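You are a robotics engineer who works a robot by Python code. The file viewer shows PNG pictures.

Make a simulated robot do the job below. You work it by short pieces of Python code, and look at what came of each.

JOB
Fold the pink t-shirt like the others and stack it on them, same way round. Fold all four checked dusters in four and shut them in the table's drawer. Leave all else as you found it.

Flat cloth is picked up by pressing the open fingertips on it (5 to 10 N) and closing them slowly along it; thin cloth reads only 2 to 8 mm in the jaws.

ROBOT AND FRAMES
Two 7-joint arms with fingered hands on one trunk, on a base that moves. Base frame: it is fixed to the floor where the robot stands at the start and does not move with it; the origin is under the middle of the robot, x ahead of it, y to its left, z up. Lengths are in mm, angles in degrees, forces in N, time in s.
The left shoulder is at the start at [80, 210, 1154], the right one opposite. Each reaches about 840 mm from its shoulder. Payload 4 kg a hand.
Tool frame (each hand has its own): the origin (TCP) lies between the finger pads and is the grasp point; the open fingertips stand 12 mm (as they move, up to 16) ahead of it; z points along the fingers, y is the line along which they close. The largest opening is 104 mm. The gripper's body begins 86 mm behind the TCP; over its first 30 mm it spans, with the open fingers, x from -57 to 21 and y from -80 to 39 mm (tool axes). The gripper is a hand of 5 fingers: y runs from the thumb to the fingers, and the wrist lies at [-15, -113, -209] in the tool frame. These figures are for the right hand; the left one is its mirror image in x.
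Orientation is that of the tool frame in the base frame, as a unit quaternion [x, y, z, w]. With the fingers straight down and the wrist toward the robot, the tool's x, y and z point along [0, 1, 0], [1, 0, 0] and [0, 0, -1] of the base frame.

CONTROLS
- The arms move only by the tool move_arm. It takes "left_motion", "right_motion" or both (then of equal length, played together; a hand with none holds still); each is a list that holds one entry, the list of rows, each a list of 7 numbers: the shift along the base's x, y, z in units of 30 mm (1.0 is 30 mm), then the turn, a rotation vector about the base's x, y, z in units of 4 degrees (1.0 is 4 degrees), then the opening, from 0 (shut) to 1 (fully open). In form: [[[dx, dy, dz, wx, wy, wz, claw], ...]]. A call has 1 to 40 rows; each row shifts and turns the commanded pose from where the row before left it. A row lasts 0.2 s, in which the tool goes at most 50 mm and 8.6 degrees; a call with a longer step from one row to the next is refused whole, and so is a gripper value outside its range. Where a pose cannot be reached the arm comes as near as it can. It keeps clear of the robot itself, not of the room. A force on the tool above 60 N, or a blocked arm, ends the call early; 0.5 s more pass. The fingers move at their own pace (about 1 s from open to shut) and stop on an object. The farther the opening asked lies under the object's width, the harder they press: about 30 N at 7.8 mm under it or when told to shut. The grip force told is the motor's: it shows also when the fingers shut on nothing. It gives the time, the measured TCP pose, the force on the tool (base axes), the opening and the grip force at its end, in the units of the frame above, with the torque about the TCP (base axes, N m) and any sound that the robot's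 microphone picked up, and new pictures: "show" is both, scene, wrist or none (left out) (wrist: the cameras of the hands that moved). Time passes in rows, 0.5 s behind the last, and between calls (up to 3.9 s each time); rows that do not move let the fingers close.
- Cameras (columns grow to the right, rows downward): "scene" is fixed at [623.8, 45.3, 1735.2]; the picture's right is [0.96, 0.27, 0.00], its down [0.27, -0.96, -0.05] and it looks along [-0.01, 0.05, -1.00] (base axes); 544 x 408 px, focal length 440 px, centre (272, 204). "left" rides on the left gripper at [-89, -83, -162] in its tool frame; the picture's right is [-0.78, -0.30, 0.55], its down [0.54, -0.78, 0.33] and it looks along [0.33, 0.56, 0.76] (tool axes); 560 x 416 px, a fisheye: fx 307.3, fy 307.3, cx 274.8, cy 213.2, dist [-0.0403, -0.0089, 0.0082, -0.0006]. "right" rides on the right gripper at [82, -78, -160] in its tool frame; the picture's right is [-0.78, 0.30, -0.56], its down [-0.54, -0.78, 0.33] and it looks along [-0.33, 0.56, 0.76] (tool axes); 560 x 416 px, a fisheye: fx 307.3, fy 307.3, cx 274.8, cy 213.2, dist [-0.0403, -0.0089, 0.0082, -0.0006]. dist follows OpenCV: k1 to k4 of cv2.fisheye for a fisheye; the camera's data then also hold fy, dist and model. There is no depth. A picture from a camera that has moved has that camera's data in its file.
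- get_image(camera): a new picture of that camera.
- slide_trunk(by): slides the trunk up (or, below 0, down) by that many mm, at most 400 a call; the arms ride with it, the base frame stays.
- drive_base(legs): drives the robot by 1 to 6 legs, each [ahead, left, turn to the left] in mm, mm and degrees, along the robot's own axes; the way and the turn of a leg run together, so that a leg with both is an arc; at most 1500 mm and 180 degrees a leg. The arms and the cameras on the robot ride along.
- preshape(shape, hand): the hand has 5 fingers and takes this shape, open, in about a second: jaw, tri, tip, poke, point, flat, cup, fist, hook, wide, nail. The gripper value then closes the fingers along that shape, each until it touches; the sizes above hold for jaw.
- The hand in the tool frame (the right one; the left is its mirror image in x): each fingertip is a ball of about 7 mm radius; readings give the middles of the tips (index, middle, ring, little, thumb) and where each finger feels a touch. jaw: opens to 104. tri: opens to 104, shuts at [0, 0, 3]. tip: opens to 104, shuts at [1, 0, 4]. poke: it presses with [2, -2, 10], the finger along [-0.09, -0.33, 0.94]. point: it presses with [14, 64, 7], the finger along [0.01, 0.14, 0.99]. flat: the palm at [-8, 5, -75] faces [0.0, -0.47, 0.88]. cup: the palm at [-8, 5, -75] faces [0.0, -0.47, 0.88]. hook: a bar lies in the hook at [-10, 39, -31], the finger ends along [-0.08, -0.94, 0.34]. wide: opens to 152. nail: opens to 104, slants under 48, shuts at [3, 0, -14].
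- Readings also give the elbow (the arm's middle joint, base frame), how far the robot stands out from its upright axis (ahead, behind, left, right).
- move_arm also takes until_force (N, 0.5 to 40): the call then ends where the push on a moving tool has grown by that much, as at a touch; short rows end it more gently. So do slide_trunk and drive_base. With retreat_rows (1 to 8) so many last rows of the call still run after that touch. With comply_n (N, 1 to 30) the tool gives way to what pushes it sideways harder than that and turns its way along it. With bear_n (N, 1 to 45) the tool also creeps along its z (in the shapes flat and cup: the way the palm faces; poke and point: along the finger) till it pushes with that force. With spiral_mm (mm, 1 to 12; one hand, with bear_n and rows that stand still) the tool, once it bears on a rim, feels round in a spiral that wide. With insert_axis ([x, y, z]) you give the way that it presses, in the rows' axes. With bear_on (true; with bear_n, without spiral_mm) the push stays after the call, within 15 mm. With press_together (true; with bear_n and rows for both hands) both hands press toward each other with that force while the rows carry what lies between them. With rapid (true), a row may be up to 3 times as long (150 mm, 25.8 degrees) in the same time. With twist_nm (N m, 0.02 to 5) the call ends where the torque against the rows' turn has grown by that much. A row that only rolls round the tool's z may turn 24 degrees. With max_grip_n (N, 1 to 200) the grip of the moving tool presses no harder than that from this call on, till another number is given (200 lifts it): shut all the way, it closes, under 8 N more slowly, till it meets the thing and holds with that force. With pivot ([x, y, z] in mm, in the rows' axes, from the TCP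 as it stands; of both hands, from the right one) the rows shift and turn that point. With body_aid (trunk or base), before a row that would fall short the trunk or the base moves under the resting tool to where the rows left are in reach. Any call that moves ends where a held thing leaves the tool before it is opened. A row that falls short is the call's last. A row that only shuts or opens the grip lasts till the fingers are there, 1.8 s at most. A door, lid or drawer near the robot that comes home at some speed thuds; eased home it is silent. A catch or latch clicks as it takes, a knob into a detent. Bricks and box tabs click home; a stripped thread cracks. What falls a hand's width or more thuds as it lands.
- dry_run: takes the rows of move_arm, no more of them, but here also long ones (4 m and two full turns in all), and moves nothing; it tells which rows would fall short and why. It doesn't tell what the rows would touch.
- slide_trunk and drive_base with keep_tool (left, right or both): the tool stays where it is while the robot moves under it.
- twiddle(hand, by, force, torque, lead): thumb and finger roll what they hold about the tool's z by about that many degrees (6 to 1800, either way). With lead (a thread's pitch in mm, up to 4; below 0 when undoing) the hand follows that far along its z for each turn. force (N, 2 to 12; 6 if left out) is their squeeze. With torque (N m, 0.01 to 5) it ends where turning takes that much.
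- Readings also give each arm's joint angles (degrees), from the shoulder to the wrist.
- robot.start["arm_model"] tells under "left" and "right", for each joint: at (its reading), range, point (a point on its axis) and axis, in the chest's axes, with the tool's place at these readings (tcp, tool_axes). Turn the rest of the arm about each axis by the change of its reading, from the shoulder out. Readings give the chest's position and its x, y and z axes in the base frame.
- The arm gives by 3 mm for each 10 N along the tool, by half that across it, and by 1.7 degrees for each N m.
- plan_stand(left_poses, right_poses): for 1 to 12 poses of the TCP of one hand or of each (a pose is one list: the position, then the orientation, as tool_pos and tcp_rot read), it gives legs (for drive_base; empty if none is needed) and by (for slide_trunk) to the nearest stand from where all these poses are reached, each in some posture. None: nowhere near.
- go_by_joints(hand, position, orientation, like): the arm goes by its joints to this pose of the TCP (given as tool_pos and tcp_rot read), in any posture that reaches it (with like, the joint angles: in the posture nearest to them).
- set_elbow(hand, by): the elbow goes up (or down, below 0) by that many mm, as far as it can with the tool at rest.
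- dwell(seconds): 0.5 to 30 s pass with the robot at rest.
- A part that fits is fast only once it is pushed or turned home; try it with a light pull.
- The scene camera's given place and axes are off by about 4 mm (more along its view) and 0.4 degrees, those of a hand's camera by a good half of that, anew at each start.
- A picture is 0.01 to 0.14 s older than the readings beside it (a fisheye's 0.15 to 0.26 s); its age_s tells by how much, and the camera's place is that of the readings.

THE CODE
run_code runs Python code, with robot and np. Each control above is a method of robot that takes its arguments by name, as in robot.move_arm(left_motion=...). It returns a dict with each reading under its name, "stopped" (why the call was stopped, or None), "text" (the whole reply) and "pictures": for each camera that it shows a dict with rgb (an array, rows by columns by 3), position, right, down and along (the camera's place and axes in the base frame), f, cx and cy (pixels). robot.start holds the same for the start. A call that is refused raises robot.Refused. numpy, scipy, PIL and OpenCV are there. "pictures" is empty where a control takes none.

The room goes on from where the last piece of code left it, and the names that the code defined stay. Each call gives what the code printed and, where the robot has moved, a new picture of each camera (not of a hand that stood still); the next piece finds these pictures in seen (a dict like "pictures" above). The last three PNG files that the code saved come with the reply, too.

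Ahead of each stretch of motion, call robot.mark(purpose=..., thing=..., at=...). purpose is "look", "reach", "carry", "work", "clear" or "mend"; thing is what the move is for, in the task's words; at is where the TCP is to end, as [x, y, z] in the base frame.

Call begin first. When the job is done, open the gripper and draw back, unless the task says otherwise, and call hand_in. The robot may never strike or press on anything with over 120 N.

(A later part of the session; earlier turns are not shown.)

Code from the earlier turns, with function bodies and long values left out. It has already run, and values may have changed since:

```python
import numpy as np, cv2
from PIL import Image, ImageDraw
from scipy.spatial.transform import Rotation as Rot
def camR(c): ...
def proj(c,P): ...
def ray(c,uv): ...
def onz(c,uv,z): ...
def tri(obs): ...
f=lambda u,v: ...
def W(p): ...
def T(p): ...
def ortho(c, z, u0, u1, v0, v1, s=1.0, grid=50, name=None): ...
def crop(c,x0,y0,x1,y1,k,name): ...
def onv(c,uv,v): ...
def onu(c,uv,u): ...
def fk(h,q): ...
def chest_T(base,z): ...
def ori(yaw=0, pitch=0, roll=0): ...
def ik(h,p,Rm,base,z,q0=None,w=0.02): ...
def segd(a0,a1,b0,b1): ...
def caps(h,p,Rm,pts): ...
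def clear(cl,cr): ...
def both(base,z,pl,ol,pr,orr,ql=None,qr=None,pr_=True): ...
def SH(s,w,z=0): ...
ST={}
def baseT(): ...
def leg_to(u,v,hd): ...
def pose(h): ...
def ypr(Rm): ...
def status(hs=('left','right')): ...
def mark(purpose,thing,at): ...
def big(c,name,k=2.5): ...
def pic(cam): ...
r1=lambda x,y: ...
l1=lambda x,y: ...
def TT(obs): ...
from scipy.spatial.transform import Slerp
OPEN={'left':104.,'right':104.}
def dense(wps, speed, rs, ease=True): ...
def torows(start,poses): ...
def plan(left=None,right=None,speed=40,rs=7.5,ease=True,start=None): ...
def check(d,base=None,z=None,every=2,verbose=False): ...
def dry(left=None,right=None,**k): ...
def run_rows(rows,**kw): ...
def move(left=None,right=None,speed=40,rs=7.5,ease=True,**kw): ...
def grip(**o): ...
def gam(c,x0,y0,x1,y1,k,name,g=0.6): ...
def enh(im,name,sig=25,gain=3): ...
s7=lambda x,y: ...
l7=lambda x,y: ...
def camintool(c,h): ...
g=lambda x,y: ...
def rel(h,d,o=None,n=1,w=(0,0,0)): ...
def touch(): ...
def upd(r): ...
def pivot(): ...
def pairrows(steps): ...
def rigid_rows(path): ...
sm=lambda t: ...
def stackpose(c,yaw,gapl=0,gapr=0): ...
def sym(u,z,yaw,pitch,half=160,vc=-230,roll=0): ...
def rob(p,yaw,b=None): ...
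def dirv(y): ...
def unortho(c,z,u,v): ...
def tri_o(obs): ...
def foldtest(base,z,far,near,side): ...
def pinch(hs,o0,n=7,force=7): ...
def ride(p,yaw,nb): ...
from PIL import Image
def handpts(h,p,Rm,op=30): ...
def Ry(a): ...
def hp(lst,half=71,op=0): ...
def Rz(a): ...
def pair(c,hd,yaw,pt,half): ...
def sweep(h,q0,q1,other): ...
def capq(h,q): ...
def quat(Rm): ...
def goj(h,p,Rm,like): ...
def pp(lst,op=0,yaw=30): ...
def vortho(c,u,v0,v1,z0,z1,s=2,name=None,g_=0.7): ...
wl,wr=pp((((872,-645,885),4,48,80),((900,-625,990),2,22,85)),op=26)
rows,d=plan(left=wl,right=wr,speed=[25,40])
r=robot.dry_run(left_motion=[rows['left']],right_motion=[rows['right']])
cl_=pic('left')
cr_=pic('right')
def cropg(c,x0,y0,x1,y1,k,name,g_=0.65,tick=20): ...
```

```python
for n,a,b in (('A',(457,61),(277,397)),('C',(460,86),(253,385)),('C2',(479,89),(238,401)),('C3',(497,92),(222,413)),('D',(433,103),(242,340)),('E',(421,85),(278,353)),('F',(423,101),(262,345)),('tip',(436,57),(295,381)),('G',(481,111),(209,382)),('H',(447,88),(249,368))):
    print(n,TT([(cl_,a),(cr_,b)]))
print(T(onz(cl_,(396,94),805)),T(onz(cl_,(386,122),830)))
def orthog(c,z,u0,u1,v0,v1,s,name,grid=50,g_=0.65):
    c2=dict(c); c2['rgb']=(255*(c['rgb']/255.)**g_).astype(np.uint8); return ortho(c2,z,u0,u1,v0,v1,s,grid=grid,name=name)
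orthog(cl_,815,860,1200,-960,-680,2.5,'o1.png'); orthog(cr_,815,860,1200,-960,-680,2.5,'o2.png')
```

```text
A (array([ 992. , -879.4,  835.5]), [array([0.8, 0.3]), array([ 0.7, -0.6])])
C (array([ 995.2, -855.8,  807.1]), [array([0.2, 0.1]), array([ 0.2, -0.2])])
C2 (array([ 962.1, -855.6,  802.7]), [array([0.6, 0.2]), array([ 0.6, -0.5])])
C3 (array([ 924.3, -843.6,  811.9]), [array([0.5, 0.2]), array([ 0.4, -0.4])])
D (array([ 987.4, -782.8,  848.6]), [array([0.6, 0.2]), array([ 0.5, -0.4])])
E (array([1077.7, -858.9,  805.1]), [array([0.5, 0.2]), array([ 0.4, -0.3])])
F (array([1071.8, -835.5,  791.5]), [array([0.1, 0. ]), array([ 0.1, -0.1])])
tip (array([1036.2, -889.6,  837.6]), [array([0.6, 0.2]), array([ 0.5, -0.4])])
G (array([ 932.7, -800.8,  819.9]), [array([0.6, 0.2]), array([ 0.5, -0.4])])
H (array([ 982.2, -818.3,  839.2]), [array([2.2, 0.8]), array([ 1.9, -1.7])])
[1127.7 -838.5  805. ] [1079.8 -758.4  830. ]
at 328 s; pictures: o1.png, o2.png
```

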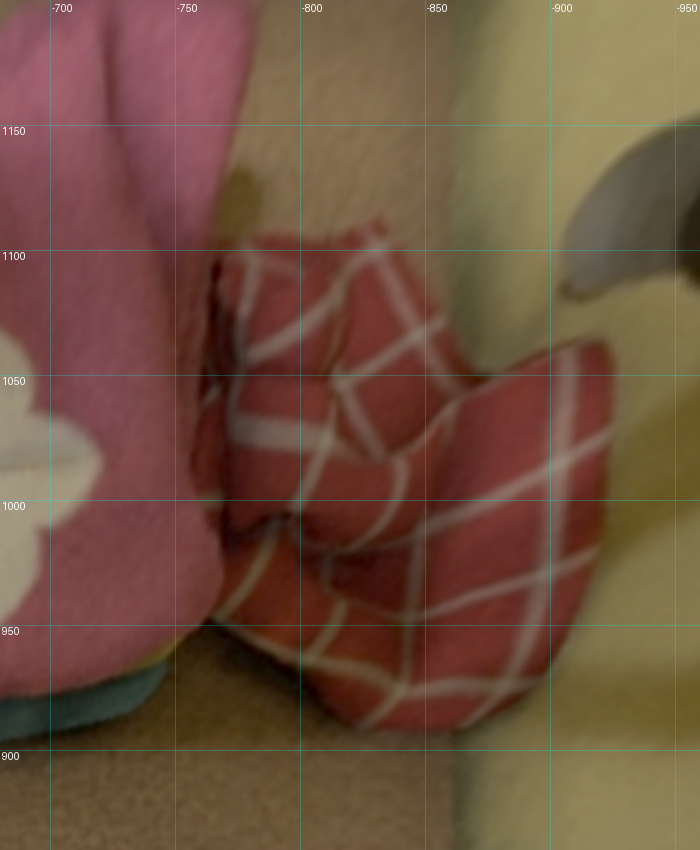

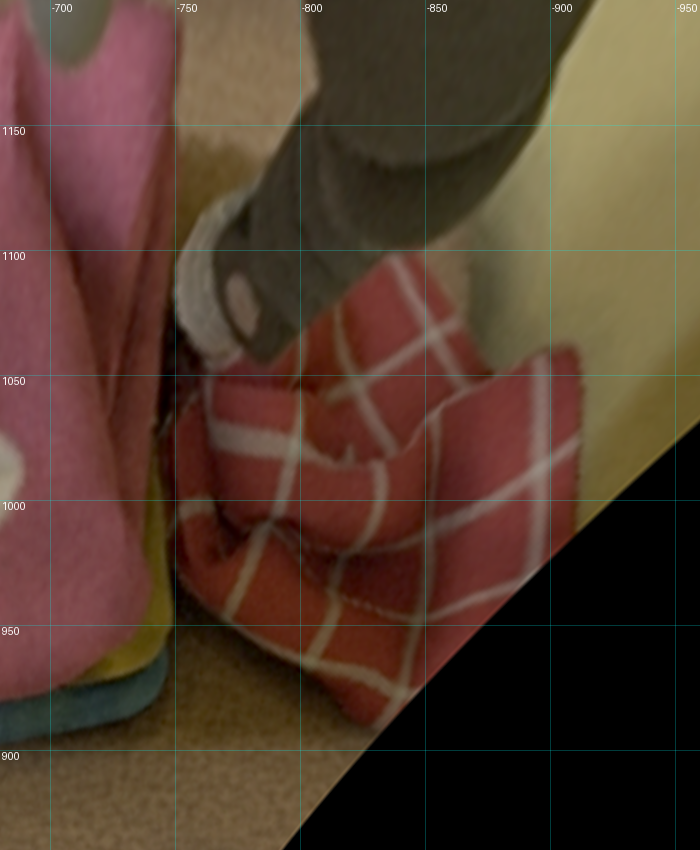

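```python
orr=ori(-12,0,-8)
wl=[([880,-440,1000],ori(-30,12,5),40),([860,-360,1005],ori(-30,5,0),40),([855,-350,1005],ori(-30,5,0),40)]
wr=[([912,-770,930],ori(5,6,-8),50),([925,-800,865],orr,50),([926,-801,822],orr,50)]
rows,d=plan(left=wl,right=wr,speed=[42,32,18]); check(d)
print([ (np.round(q),r_) for q,r_ in handpts('right',wr[-1][0],orr,50)])
r=robot.dry_run(left_motion=[rows['left']],right_motion=[rows['right']]); print(r['text'][:100])
```

```text
rows 11 clear (64, ('cam', 'cam'), 0) {'left': {'err': 0, 'elbz': 942, 'umax': 935, 'vmin': -593, 'wristtop': 1263, 'q': [-26, 23, -11, 124, -14, -108, 18]}, 'right': {'err': 0, 'elbz': 977, 'umax': 979, 'vmin': -854, 'wristtop': 1211, 'q': [24, 38, -7, 59, 15, -60, -31]}}
[(array([ 958., -802.,  817.]), 7), (array([ 955., -819.,  820.]), 7), (array([ 952., -835.,  826.]), 7), (array([ 949., -847.,  843.]), 7), (array([ 895., -795.,  819.]), 7), (array([ 979., -801.,  861.]), 10), (array([ 978., -817.,  863.]), 10), (array([ 972., -833.,  867.]), 10), (array([ 963., -849.,  880.]), 10), (array([ 948., -841.,  918.]), 11), (array([ 960., -785.,  910.]), 11), (array([ 851., -817.,  937.]), 11), (array([ 863., -762.,  930.]), 11)]
every row is in reach
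left fingertips at the last pose, as now bent (base frame): [[939.0, -82.0, 10
at 328 s; pictures: scene
```

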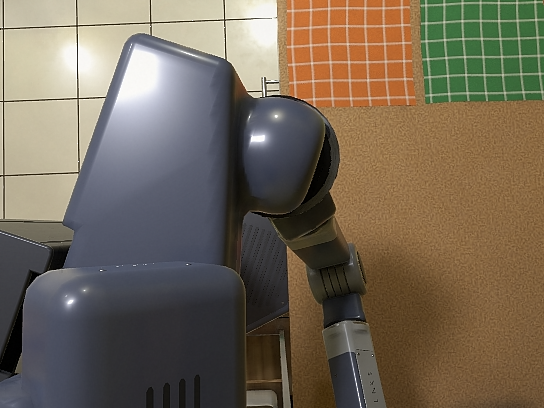

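```python
mark('reach','red duster',[926,-801,818])
wl=[([885,-440,995],ori(-30,16,5),40),([875,-370,995],ori(-30,16,0),40),([872,-360,995],ori(-30,16,0),40)]
wr=[([912,-770,930],ori(5,6,-8),48),([924,-800,865],orr,48),([925,-801,818],orr,48)]
rows,d=plan(left=wl,right=wr,speed=[42,32,18]); run_rows(rows); status(['right'])
def pinch2(hs,o0,n=6,force=6,pre=3):
    r=grip(**{h:[o0[h]]*pre+list(np.linspace(o0[h],0,n+1)[1:])+[0] for h in hs},bear_n=force)
    status(hs); print({h:ST[h+'_fingertips'] for h in hs})
pinch2(('right',),{'right':48},force=5,pre=2)
```

```text
>> left joints allow a turn about the tool's z of: [250.0, -200.0] | right joints allow a turn about the tool's z of: [110.0, -60.0]
t 331.0 stopped None base [ 465.2 -237.4  -20.2] chest z 1225.2
  right [ 924.9 -801.2  817.9] ypr [-11.9  -0.1  -8. ] w 47.0 g 0.1 F [-1.1  0.9 -2.1] q [ 25  36  -6  61  16 -61 -32] elb [ 584.2 -578.3  971. ]
  >> right joints allow a turn about the tool's z of: [110.0, -60.0] | stopped in row 8 (right hand): the held thing left the tool; the commanded pose is now the measured one
t 335.0 stopped stopped in row 8 (right hand): the held thing left the tool; the commanded pose is now the measured one base [ 465.1 -237.3  -20.2] chest z 1225.2
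  right [ 926.1 -802.3  813.6] ypr [-11.8   0.4  -8. ] w 0.0 g 0.1 F [0.6 2.5 0.6] q [ 25  36  -6  60  16 -60 -33] elb [ 584.2 -578.3  971. ]
{'right': [[6.5, 10.0, 4.0], [-11.2, 5.3, 3.9], [-27.6, 2.5, -0.4], [-43.0, 4.2, -12.7], [0.7, -4.1, 2.7]]}
at 335 s; pictures: scene, right, left
```

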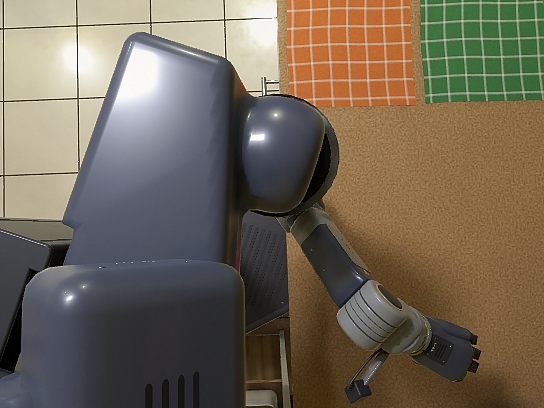

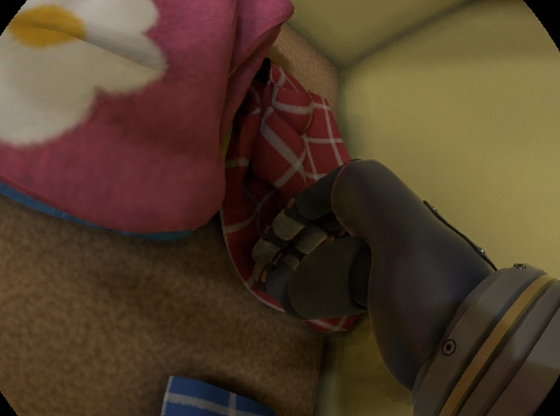

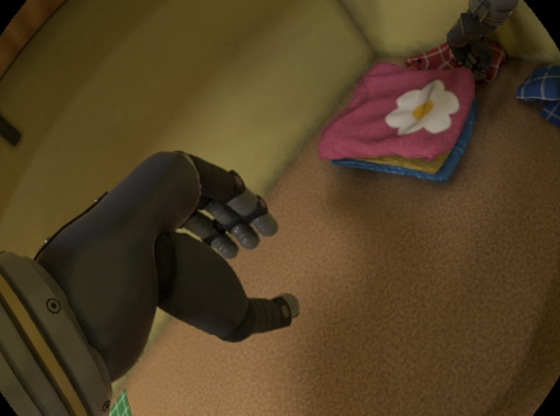

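```python
cr_=pic('right'); cropg(cr_,200,130,390,350,4.5,'o1.png',g_=0.55); touch(); print(OPEN)
```

```text
touch {'left': None, 'right': None}
{'left': 40.0, 'right': 0.0}
at 335 s; pictures: o1.png
```

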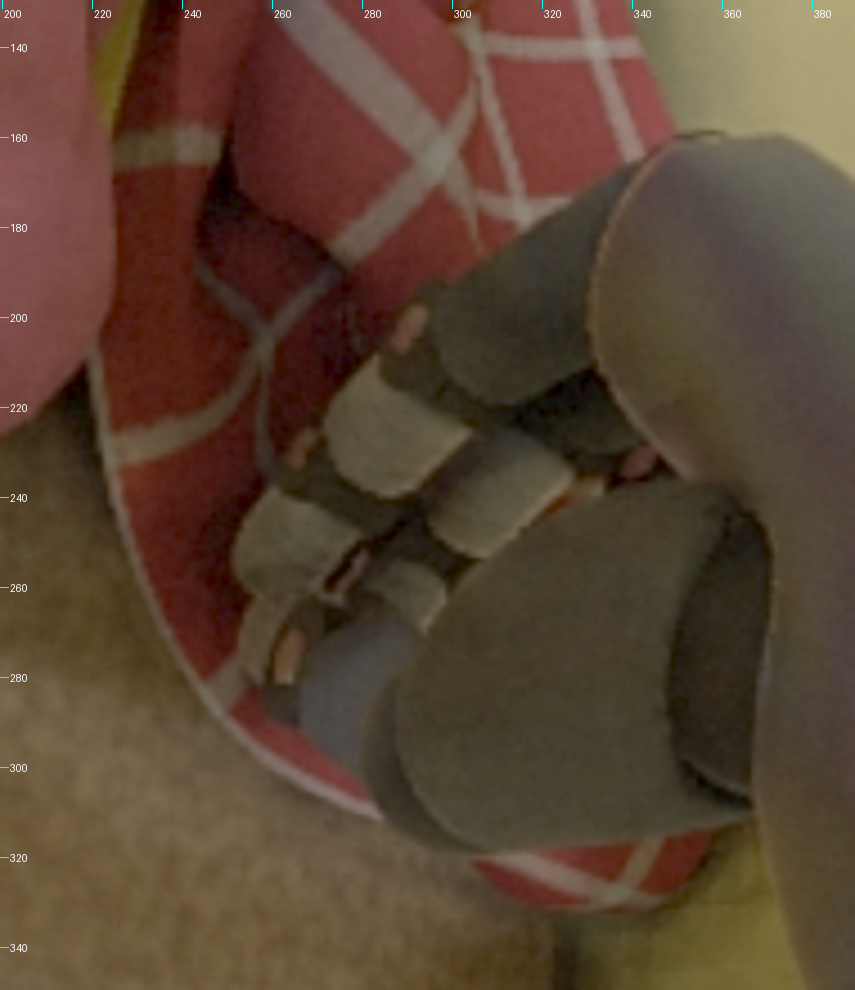

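```python
orthog(cr_,810,840,1120,-920,-700,3.4,'o1.png',grid=25,g_=0.55)
cl_=pic('left'); cropg(cl_,400,20,540,110,6,'o2.png',g_=0.55)
```

```text
at 335 s; pictures: o1.png, o2.png
```

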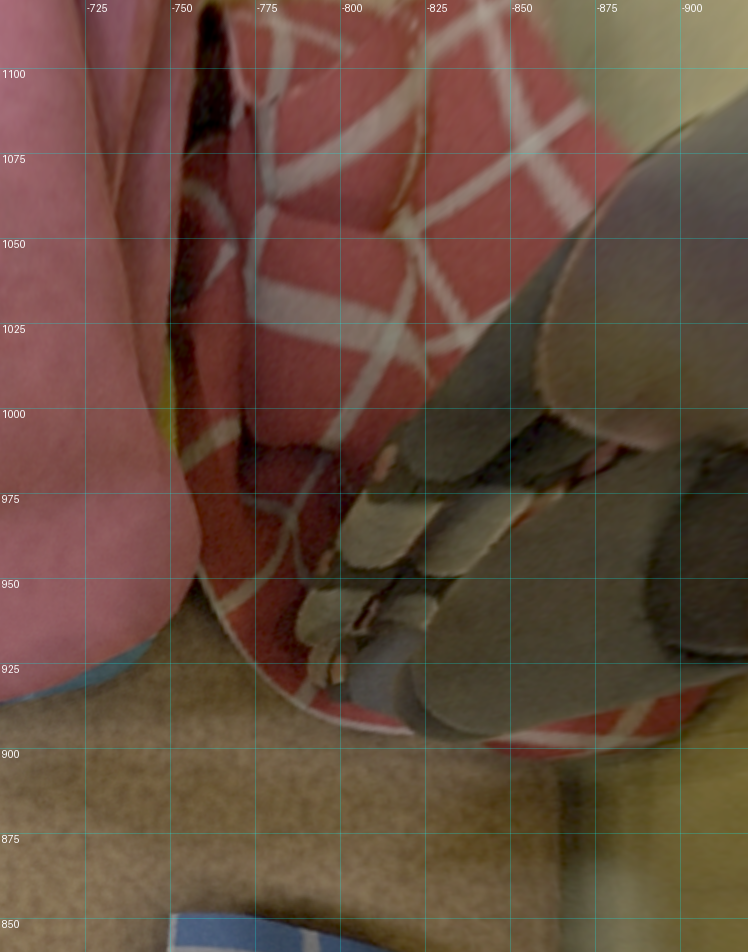

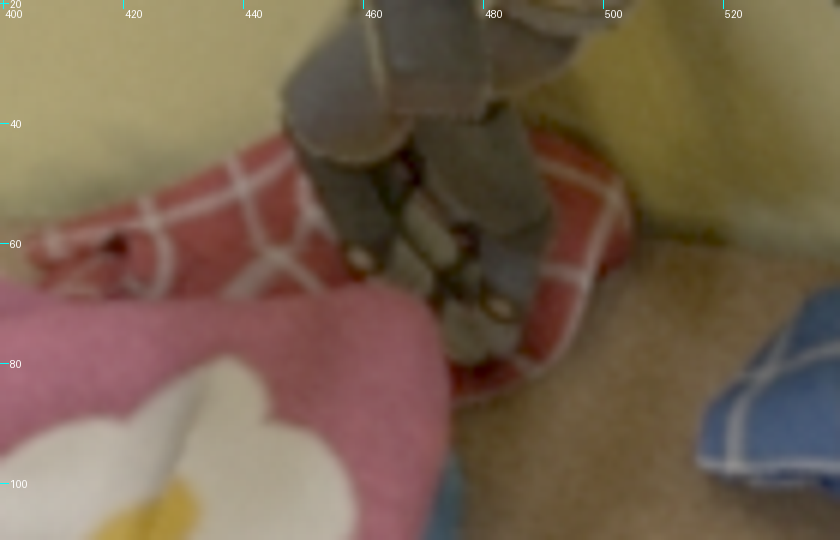

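```python
mark('mend','red duster',[912,-808,813])
orr=ori(-10,2,-5)
move(right=[([924,-803,838],orr,20),([913,-808,845],orr,50),([912,-808,816],orr,50)],speed=[22,14,16])
pinch(('right',),{'right':50},n=7,force=7)
cr_=pic('right'); cropg(cr_,200,130,390,350,4.5,'o1.png',g_=0.55)
```

```text
>> right joints allow a turn about the tool's z of: [120.0, -60.0]
  >> right joints allow a turn about the tool's z of: [120.0, -60.0]
t 337.4 stopped None base [ 465.1 -237.3  -20.2] chest z 1225.3
  right [ 912.8 -809.1  812.8] ypr [-10.    1.9  -5. ] w 49.6 g 0.0 F [-0.8  0.4  7. ] q [ 27  35  -5  60  22 -61 -39] elb [ 577.3 -580.2  969. ]
  >> right joints allow a turn about the tool's z of: [120.0, -60.0]
t 340.1 stopped None base [ 465.1 -237.3  -20.2] chest z 1225.2
  right [ 913.4 -809.9  811.9] ypr [-10.1   2.5  -5.1] w 8.1 g 30.5 F [ 1.  -0.8  8.3] q [ 27  35  -5  60  22 -60 -40] elb [ 577.3 -580.2  969. ]
{'right': [[8.3, 9.7, 3.0], [-11.0, 11.8, 1.5], [-26.9, 8.8, -0.2], [-43.2, 10.7, -12.0], [1.6, 3.8, -3.0]]}
at 340 s; pictures: scene, right, o1.png
```

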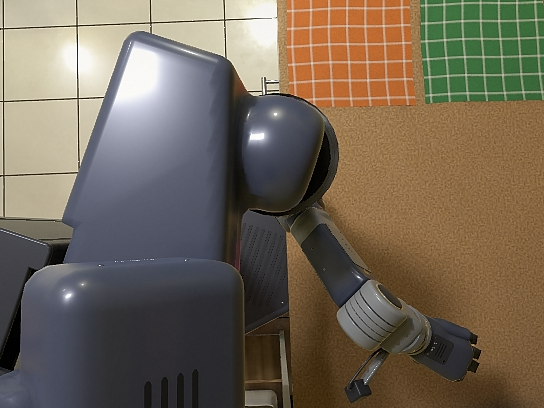

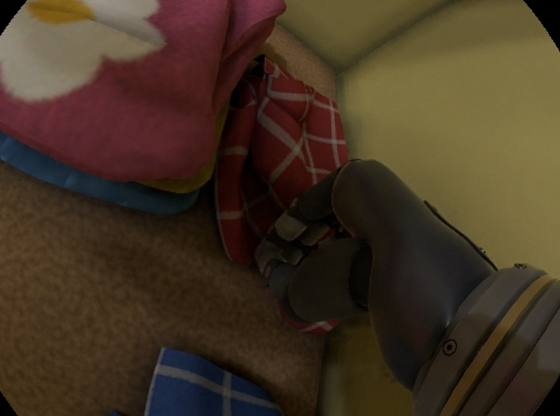

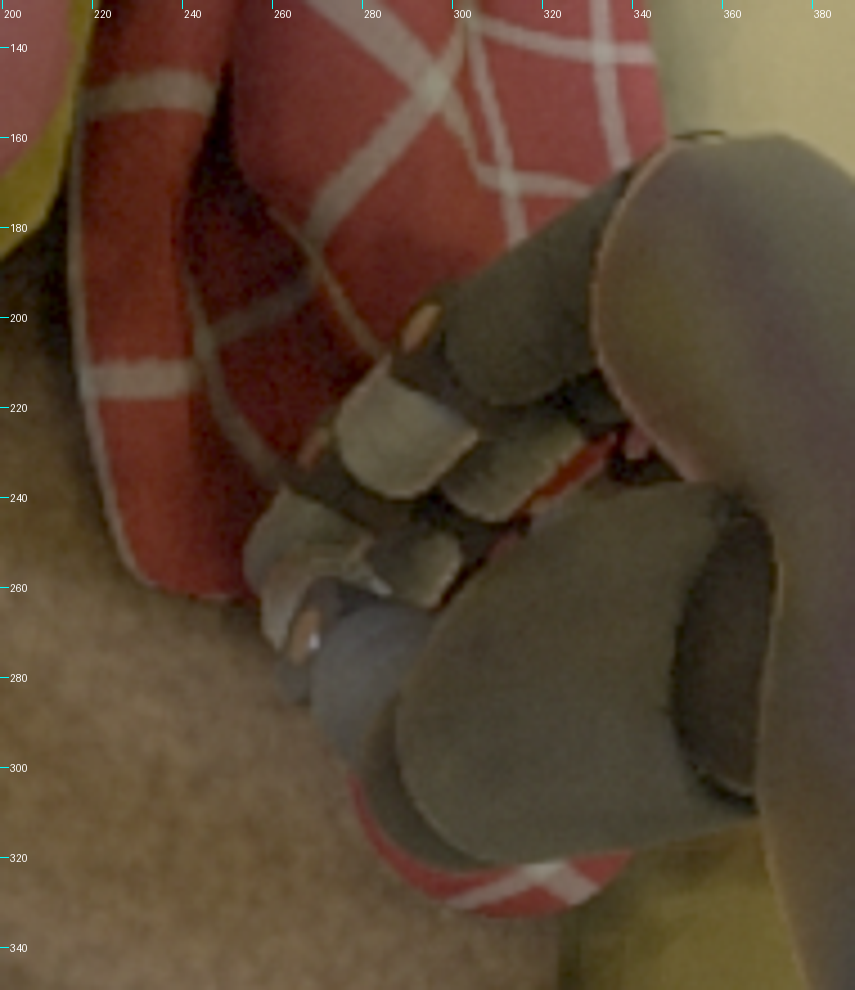

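```python
mark('carry','red duster',[760,-80,830])
move(right=[([908,-808,850],orr,0),([895,-800,960],ori(-8,8,-3),0)],speed=[16,26]); status(['right'])
```

```text
>> right joints allow a turn about the tool's z of: [130.0, -60.0] | stopped in row 4 (right hand): the held thing left the tool; the commanded pose is now the measured one
t 341.4 stopped stopped in row 4 (right hand): the held thing left the tool; the commanded pose is now the measured one base [ 465.1 -237.3  -20.2] chest z 1225.2
  right [ 908.5 -807.5  833.4] ypr [-9.7  1.6 -5.2] w 0.0 g 22.6 F [-0.3  0.4 -1.6] q [ 28  36  -5  65  21 -66 -38] elb [ 577.  -581.2  969. ]
at 341 s; pictures: scene, right
```

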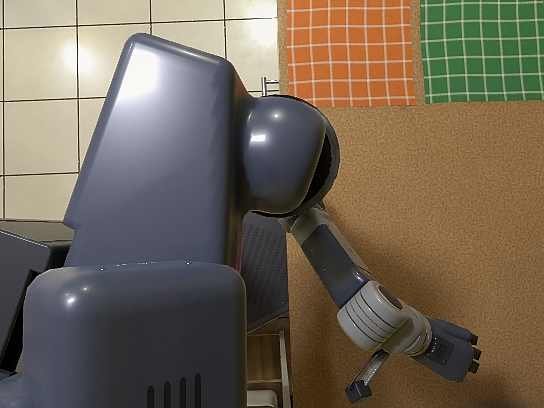

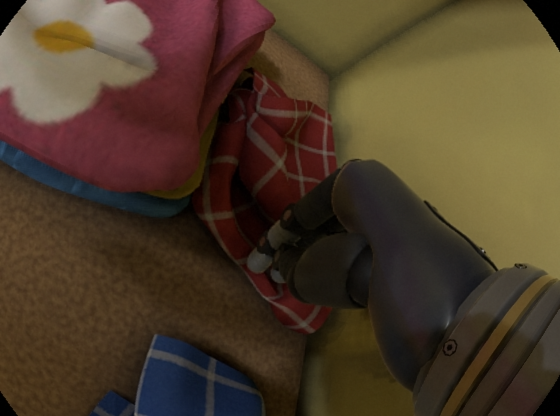

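```python
cr_=pic('right'); cl_=pic('left'); cropg(cr_,180,50,370,350,3.2,'o1.png',g_=0.55); cropg(cl_,400,10,540,110,6,'o2.png',g_=0.55); print(ST['right_fingertips'])
orthog(cr_,830,840,1140,-920,-700,3.2,'o3.png',grid=25,g_=0.55)
```

```text
[[7.7, 4.1, 4.8], [-12.0, 5.2, 3.5], [-27.4, 2.8, -0.1], [-41.1, 4.0, -12.5], [-1.7, 15.1, -5.4]]
at 342 s; pictures: o1.png, o2.png, o3.png
```

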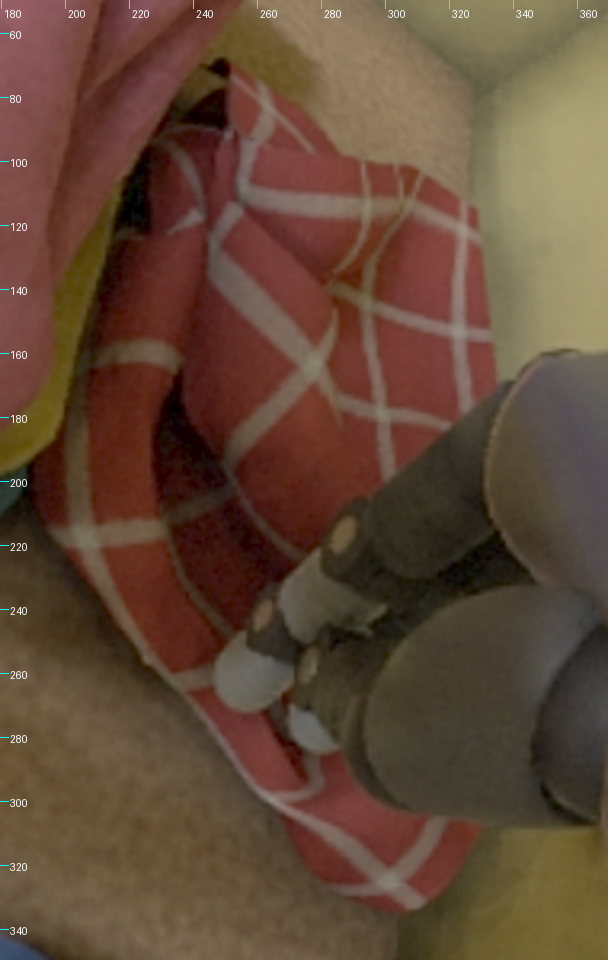

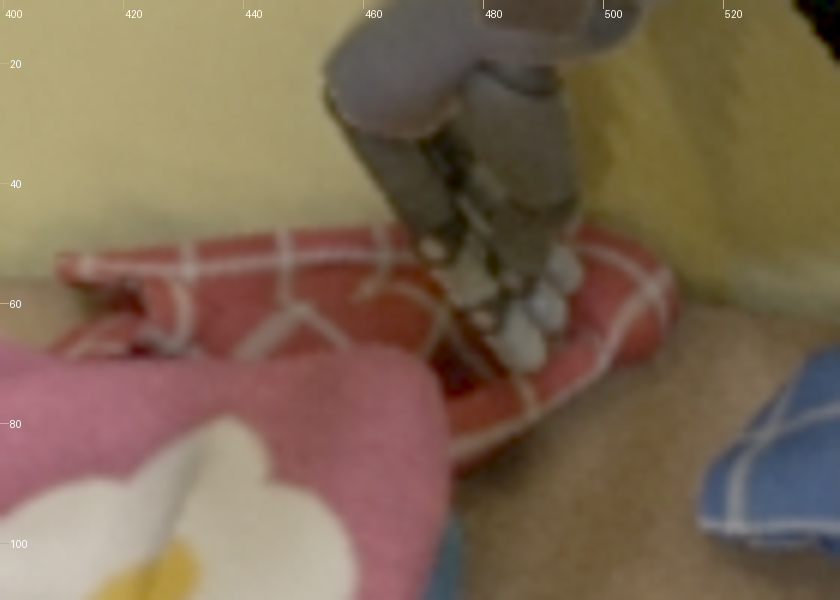

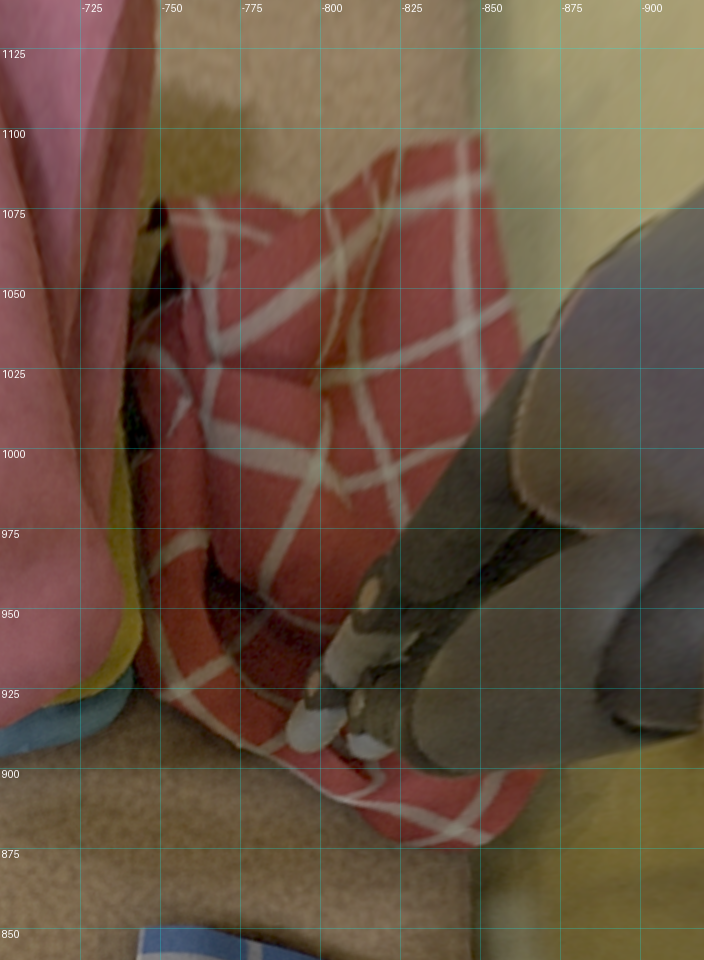

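```python
print(TT([(cl_,(449,61)),(cr_,(278,165))])); print('corner',TT([(cl_,(409,53)),(cr_,(328,114))])); print(TT([(cl_,(431,64)),(cr_,(293,113))]))
for z in (810,825,845): print(z,T(onz(cr_,(252,197),z)),T(onz(cr_,(283,137),z)),T(onz(cr_,(246,128),z)))
```

```text
(array([ 980.7, -791.4,  842.2]), [array([0.1, 0. ]), array([ 0.1, -0.2])])
corner (array([1116.1, -859.9,  818.4]), [array([-0.3, -0.4]), array([-0.7,  0.4])])
(array([1022.2, -786.4,  846.2]), [array([-3. , -3.8]), array([-8.6,  6.6])])
810 [ 968.3 -794.7  810. ] [1046.3 -812.   810. ] [1028.2 -773.2  810. ]
825 [ 957.5 -786.4  825. ] [1028.7 -802.1  825. ] [1012.2 -766.8  825. ]
845 [ 943.  -775.3  845. ] [1005.3 -789.1  845. ] [ 990.9 -758.1  845. ]
at 342 s; pictures: none, as the robot has not moved
```

```python
orr=ori(-8,0,-4)
move(right=[([930,-800,872],orr,64),([983,-792,876],orr,64),([984,-792,821],orr,64)],speed=[24,28,20]); status(['right'])
grip(right=[50,38,26,14,0,0]); status(['right']); print(ST['right_fingertips'])
cr_=pic('right'); cropg(cr_,200,130,390,350,4,'o1.png',g_=0.55)
```

```text
>> right joints allow a turn about the tool's z of: [90.0, -30.0]
t 343.7 stopped None base [ 465.2 -237.4  -20.2] chest z 1225.3
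  right [ 984.8 -792.4  823.9] ypr [-8.   0.7 -4.2] w 63.1 g 0.1 F [0.3 0.5 4.2] q [ 20  47  -6  45  21 -57 -34] elb [ 627.1 -598.3 1005. ]
  >> right joints allow a turn about the tool's z of: [90.0, -30.0]
t 346.1 stopped None base [ 465.2 -237.4  -20.2] chest z 1225.2
  right [ 983.5 -792.1  821.8] ypr [-8.   0.2 -4.2] w 9.5 g 30.3 F [-0.5  1.4  0.7] q [ 20  47  -6  45  21 -57 -34] elb [ 626.2 -598.  1005. ]
[[0.2, 14.3, 3.5], [-11.3, 8.3, 2.2], [-27.6, 6.8, 0.6], [-42.5, 9.2, -12.1], [0.8, 0.9, -3.6]]
at 346 s; pictures: scene, right, o1.png
```

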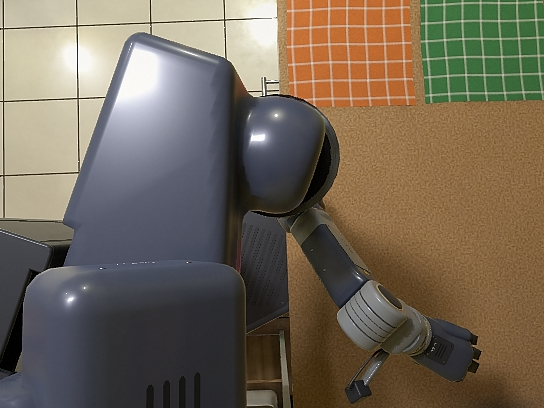

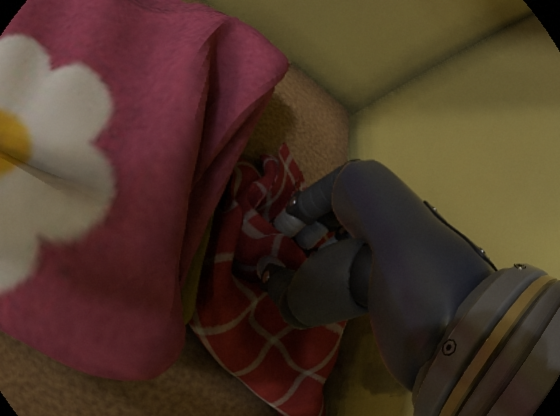

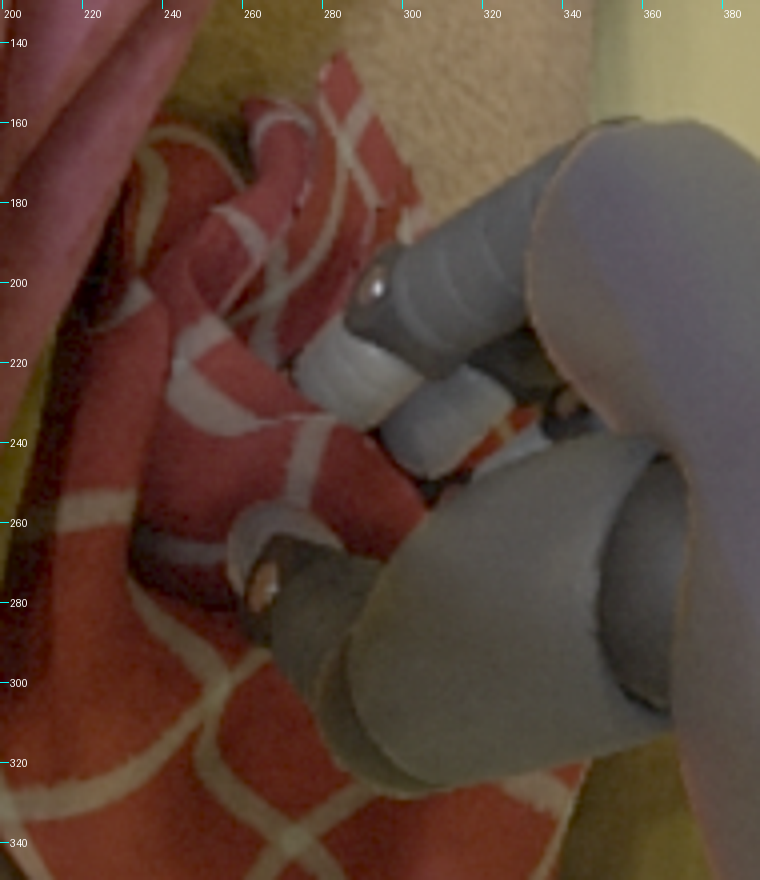

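```python
mark('carry','red duster',[880,-150,1100])
move(right=[([965,-802,845],orr,0),([905,-800,930],ori(-8,6,-3),0),([865,-785,1030],ori(-4,12,0),0)],speed=[14,24,30]); status(['right'])
```

```text
>> right joints allow a turn about the tool's z of: [220.0, -140.0]
t 349.1 stopped None base [ 465.2 -237.4  -20.2] chest z 1225.2
  right [ 865.  -785.1 1029.3] ypr [-4.  11.7  0.1] w 0.8 g 30.0 F [-0.6 -0.1 -0.7] q [ 33  44   2  89  34 -96 -35] elb [ 589.4 -617.7  995. ]
at 349 s; pictures: scene, right
```

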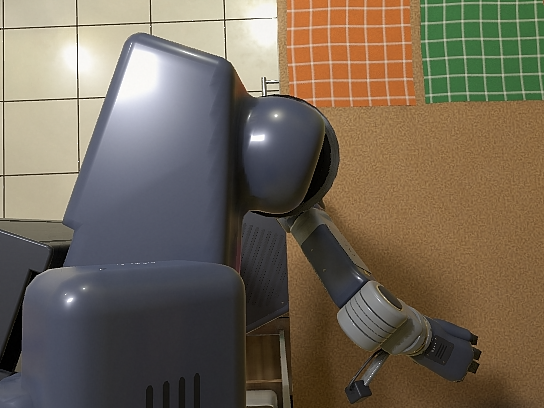

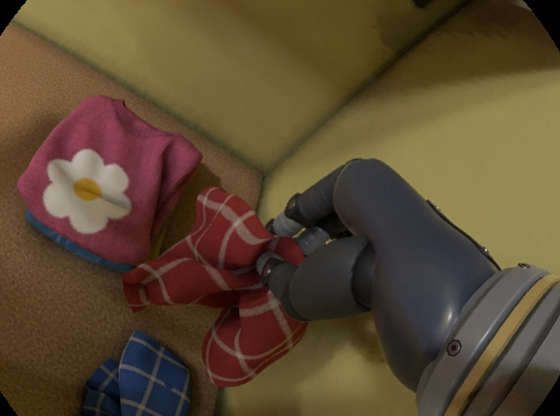

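```python
cr_=pic('right'); cl_=pic('left'); big(cl_,'o1.png',1.7); orthog(cr_,860,860,1240,-860,-480,2,'o2.png')
```

```text
at 350 s; pictures: o1.png, o2.png
```

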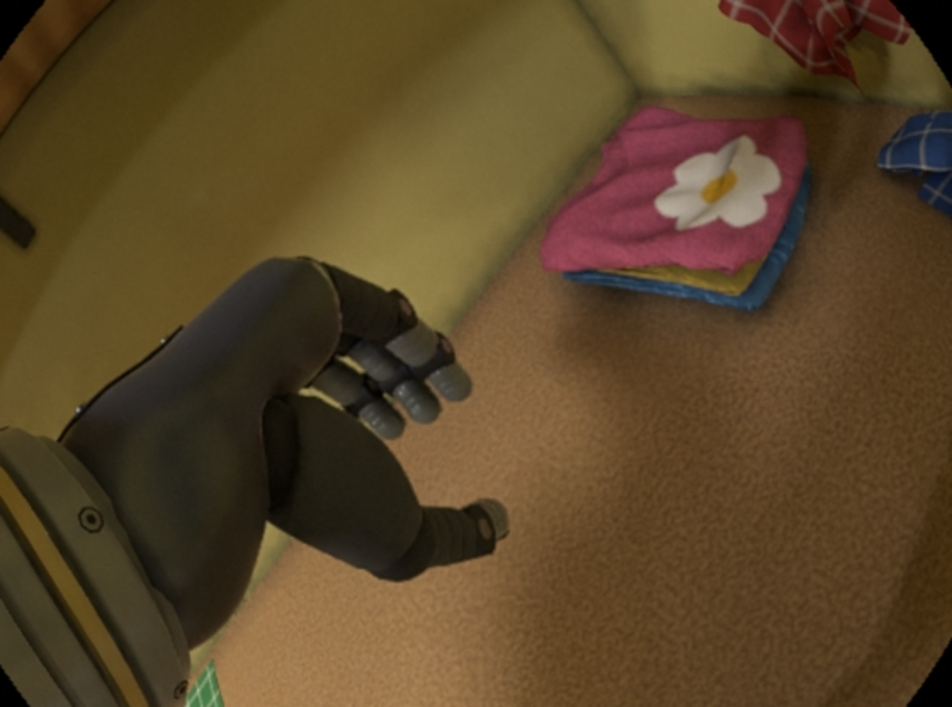

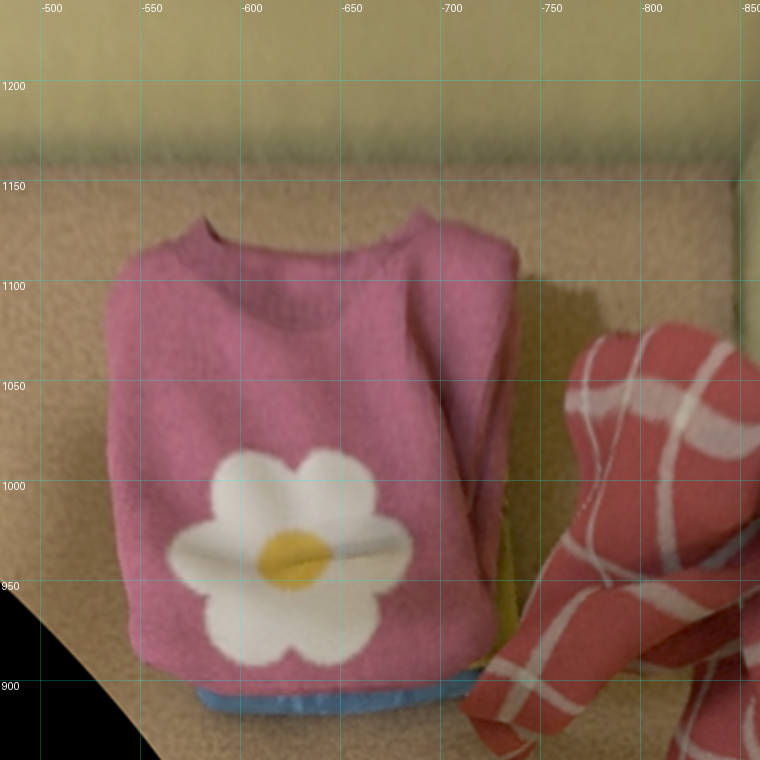

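```python
def ridep(p,Rm,nb):
    q,yw=ride(p,0,nb); return q,Rz(yw)@Rm
NB=(415,-85,0)
pr,orr=ridep([860,-170,1120],ori(20,18,0),NB); pl,ol=ridep([850,30,965],ori(-58,32,0),NB)
print(pr,pl)
wr=[([850,-740,1115],ori(-2,18,0),0),(pr,orr,0)]
p0,o0=pose('left')
wl=[((p0+pl)/2,Slerp([0,1],Rot.from_matrix([o0,ol]))(0.5).as_matrix(),40),(pl,ol,40)]
rows,d=plan(left=wl,right=wr,speed=38); check(d)
r=robot.dry_run(left_motion=[rows['left']],right_motion=[rows['right']]); print(r['text'][:100])
if r['text'].startswith('every row'):
    run_rows(rows); upd(robot.drive_base(legs=[leg_to(*NB)])); status()
```

```text
[ 853.5 -470.8 1120. ] [ 913.2 -279.7  965. ]
rows 12 clear (182, ('hand', 'fing'), 11) {'left': {'err': 0, 'elbz': 925, 'umax': 968, 'vmin': -380, 'wristtop': 1219, 'q': [6, 8, 14, 110, 64, -90, -60]}, 'right': {'err': 0, 'elbz': 990, 'umax': 902, 'vmin': -841, 'wristtop': 1344, 'q': [2, 42, -17, 128, 15, -112, 10]}}
every row is in reach
left fingertips at the last pose, as now bent (base frame): [[962.0, -12.0, 97
  >> left joints allow a turn about the tool's z of: [180.0, -120.0] | right joints allow a turn about the tool's z of: [10.0, -200.0]
t 355.9 stopped None base [416.3 -88.3   0. ] chest z 1225.2
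  left [848.   31.3 965.9] ypr [-57.8  32.3  -0.1] w 38.8 g 0.0 F [ 1.  -3.2 -0.9] q [  7   6  14 112  65 -91 -60] elb [511.3 120.5 925. ]
  right [ 858.4 -168.5 1119.8] ypr [20.2 18.1 -0. ] w 0.1 g 29.4 F [ 0.8 -0.6  0.6] q [   2   42  -17  130   15 -114   11] elb [ 685.9 -307.4  990. ]
at 356 s; pictures: scene, right, left
```

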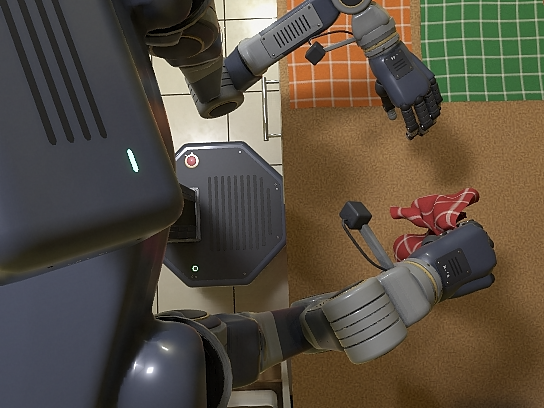

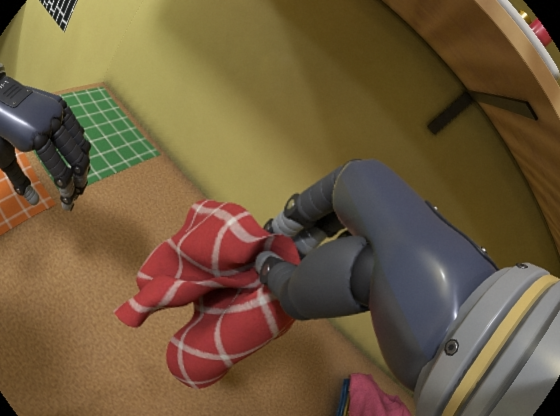

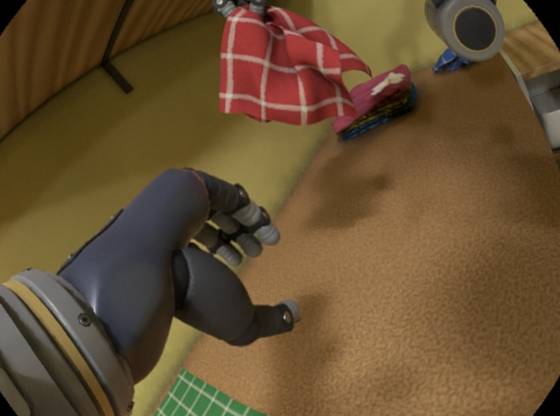

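```python
cl_=pic('left'); cr_=pic('right'); sc=pic('scene')
cropg(cl_,200,0,400,150,4.6,'o1.png',g_=0.8); cropg(cr_,100,185,310,400,4.2,'o2.png',g_=0.8); cropg(sc,375,170,505,280,7,'o3.png',g_=0.8,tick=10)
```

```text
at 360 s; pictures: o1.png, o2.png, o3.png
```

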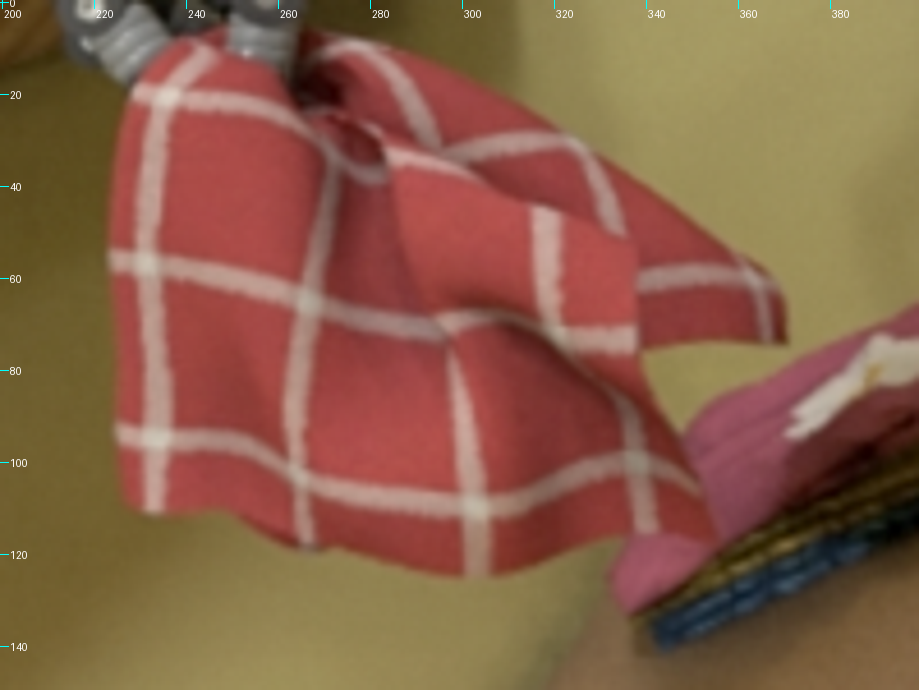

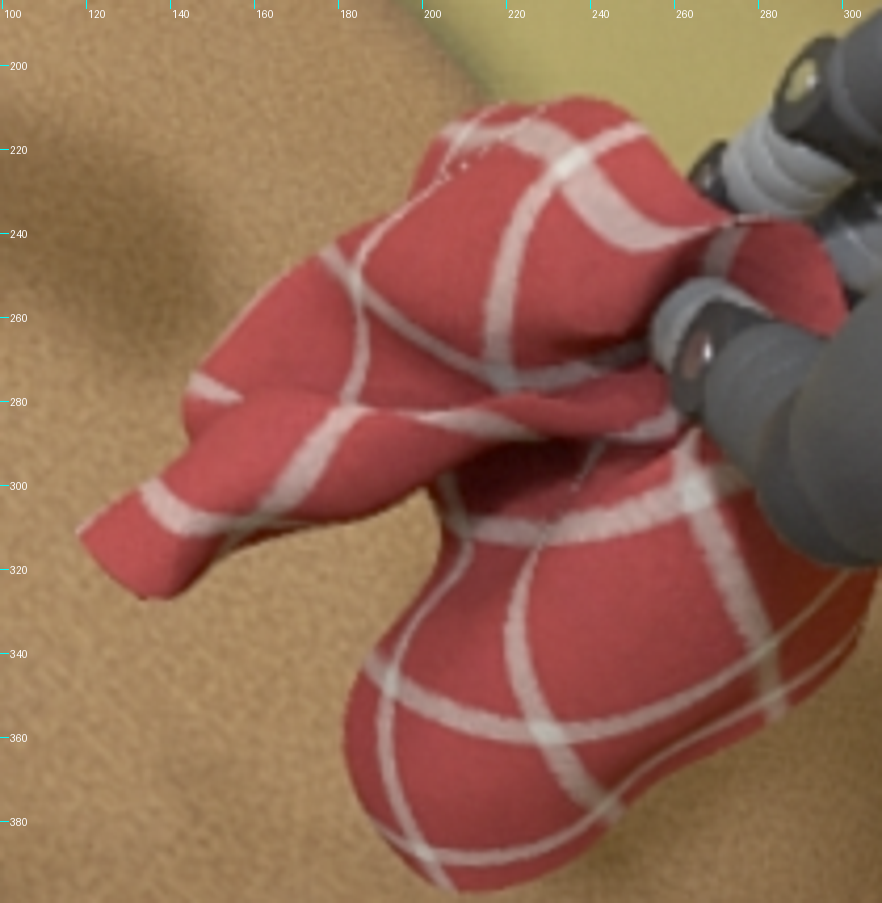

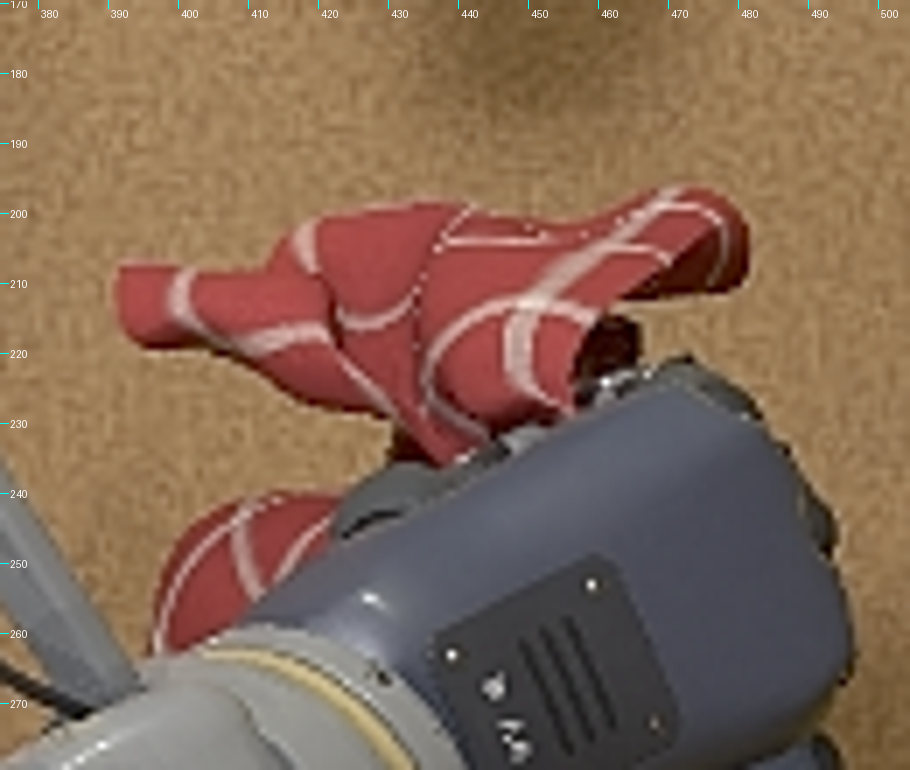

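```python
print('cross near K',TT([(cl_,(338,99)),(cr_,(145,276)),(sc,(418,203))]))
print('cross',TT([(cl_,(267,65)),(cr_,(208,222)),(sc,(461,204))]))
print('cross',TT([(cl_,(270,31)),(cr_,(235,222)),(sc,(449,213))]))
print('cross',TT([(cl_,(297,70)),(cr_,(184,252)),(sc,(438,204))]))
print('lobe end',TT([(cl_,(338,62)),(cr_,(124,320)),(sc,(391,213))]))
def epi(c1,uv,c2,ds):
    d_=ray(c1,uv); p=np.array(c1['position']); return [(np.round(T(p+d_*s)),np.round(proj(c2,p+d_*s)[0])) for s in ds]
for x in epi(cl_,(355,117),cr_,(200,230,260,290,320)): print(x, np.round(proj(sc,W(x[0]))[0]))
for x in epi(cl_,(338,99),cr_,(200,230,260,290,320)): print(x, np.round(proj(sc,W(x[0]))[0]))
```

```text
cross near K (array([ 839.9, -116.9, 1016.1]), [array([-21.9,   3.3]), array([-3.1, 14.8]), array([-5.1,  0.4])])
cross (array([ 880.8, -124.5, 1080.1]), [array([-18.6,   3.1]), array([ 1.1, 14. ]), array([-6.8,  1.2])])
cross (array([ 858.2, -138.1, 1108.6]), [array([-19.3,  -0.2]), array([-8.7, 23. ]), array([-1.7,  1.2])])
cross (array([ 857.6, -124.5, 1058.2]), [array([-19.1,   2.8]), array([-4.5, 12.8]), array([-4.7,  2.5])])
lobe end (array([ 800.4, -128. , 1035.3]), [array([ 2.2, -0.9]), array([2.4, 3.1]), array([ 1.3, -2.3])])
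(array([ 782.,  -53., 1007.]), array([ 44., 273.])) [374. 167.]
(array([795., -79., 999.]), array([ 74., 293.])) [382. 183.]
(array([ 809., -104.,  991.]), array([102., 310.])) [390. 197.]
(array([ 823., -130.,  983.]), array([130., 325.])) [397. 213.]
(array([ 837., -155.,  975.]), array([156., 338.])) [405. 227.]
(array([ 785.,  -55., 1023.]), array([ 49., 265.])) [378. 167.]
(array([ 800.,  -81., 1017.]), array([ 81., 284.])) [388. 182.]
(array([ 814., -107., 1011.]), array([112., 302.])) [396. 198.]
(array([ 828., -133., 1006.]), array([143., 317.])) [404. 214.]
(array([ 842., -158., 1000.]), array([172., 330.])) [412. 228.]
at 360 s; pictures: none, as the robot has not moved
```

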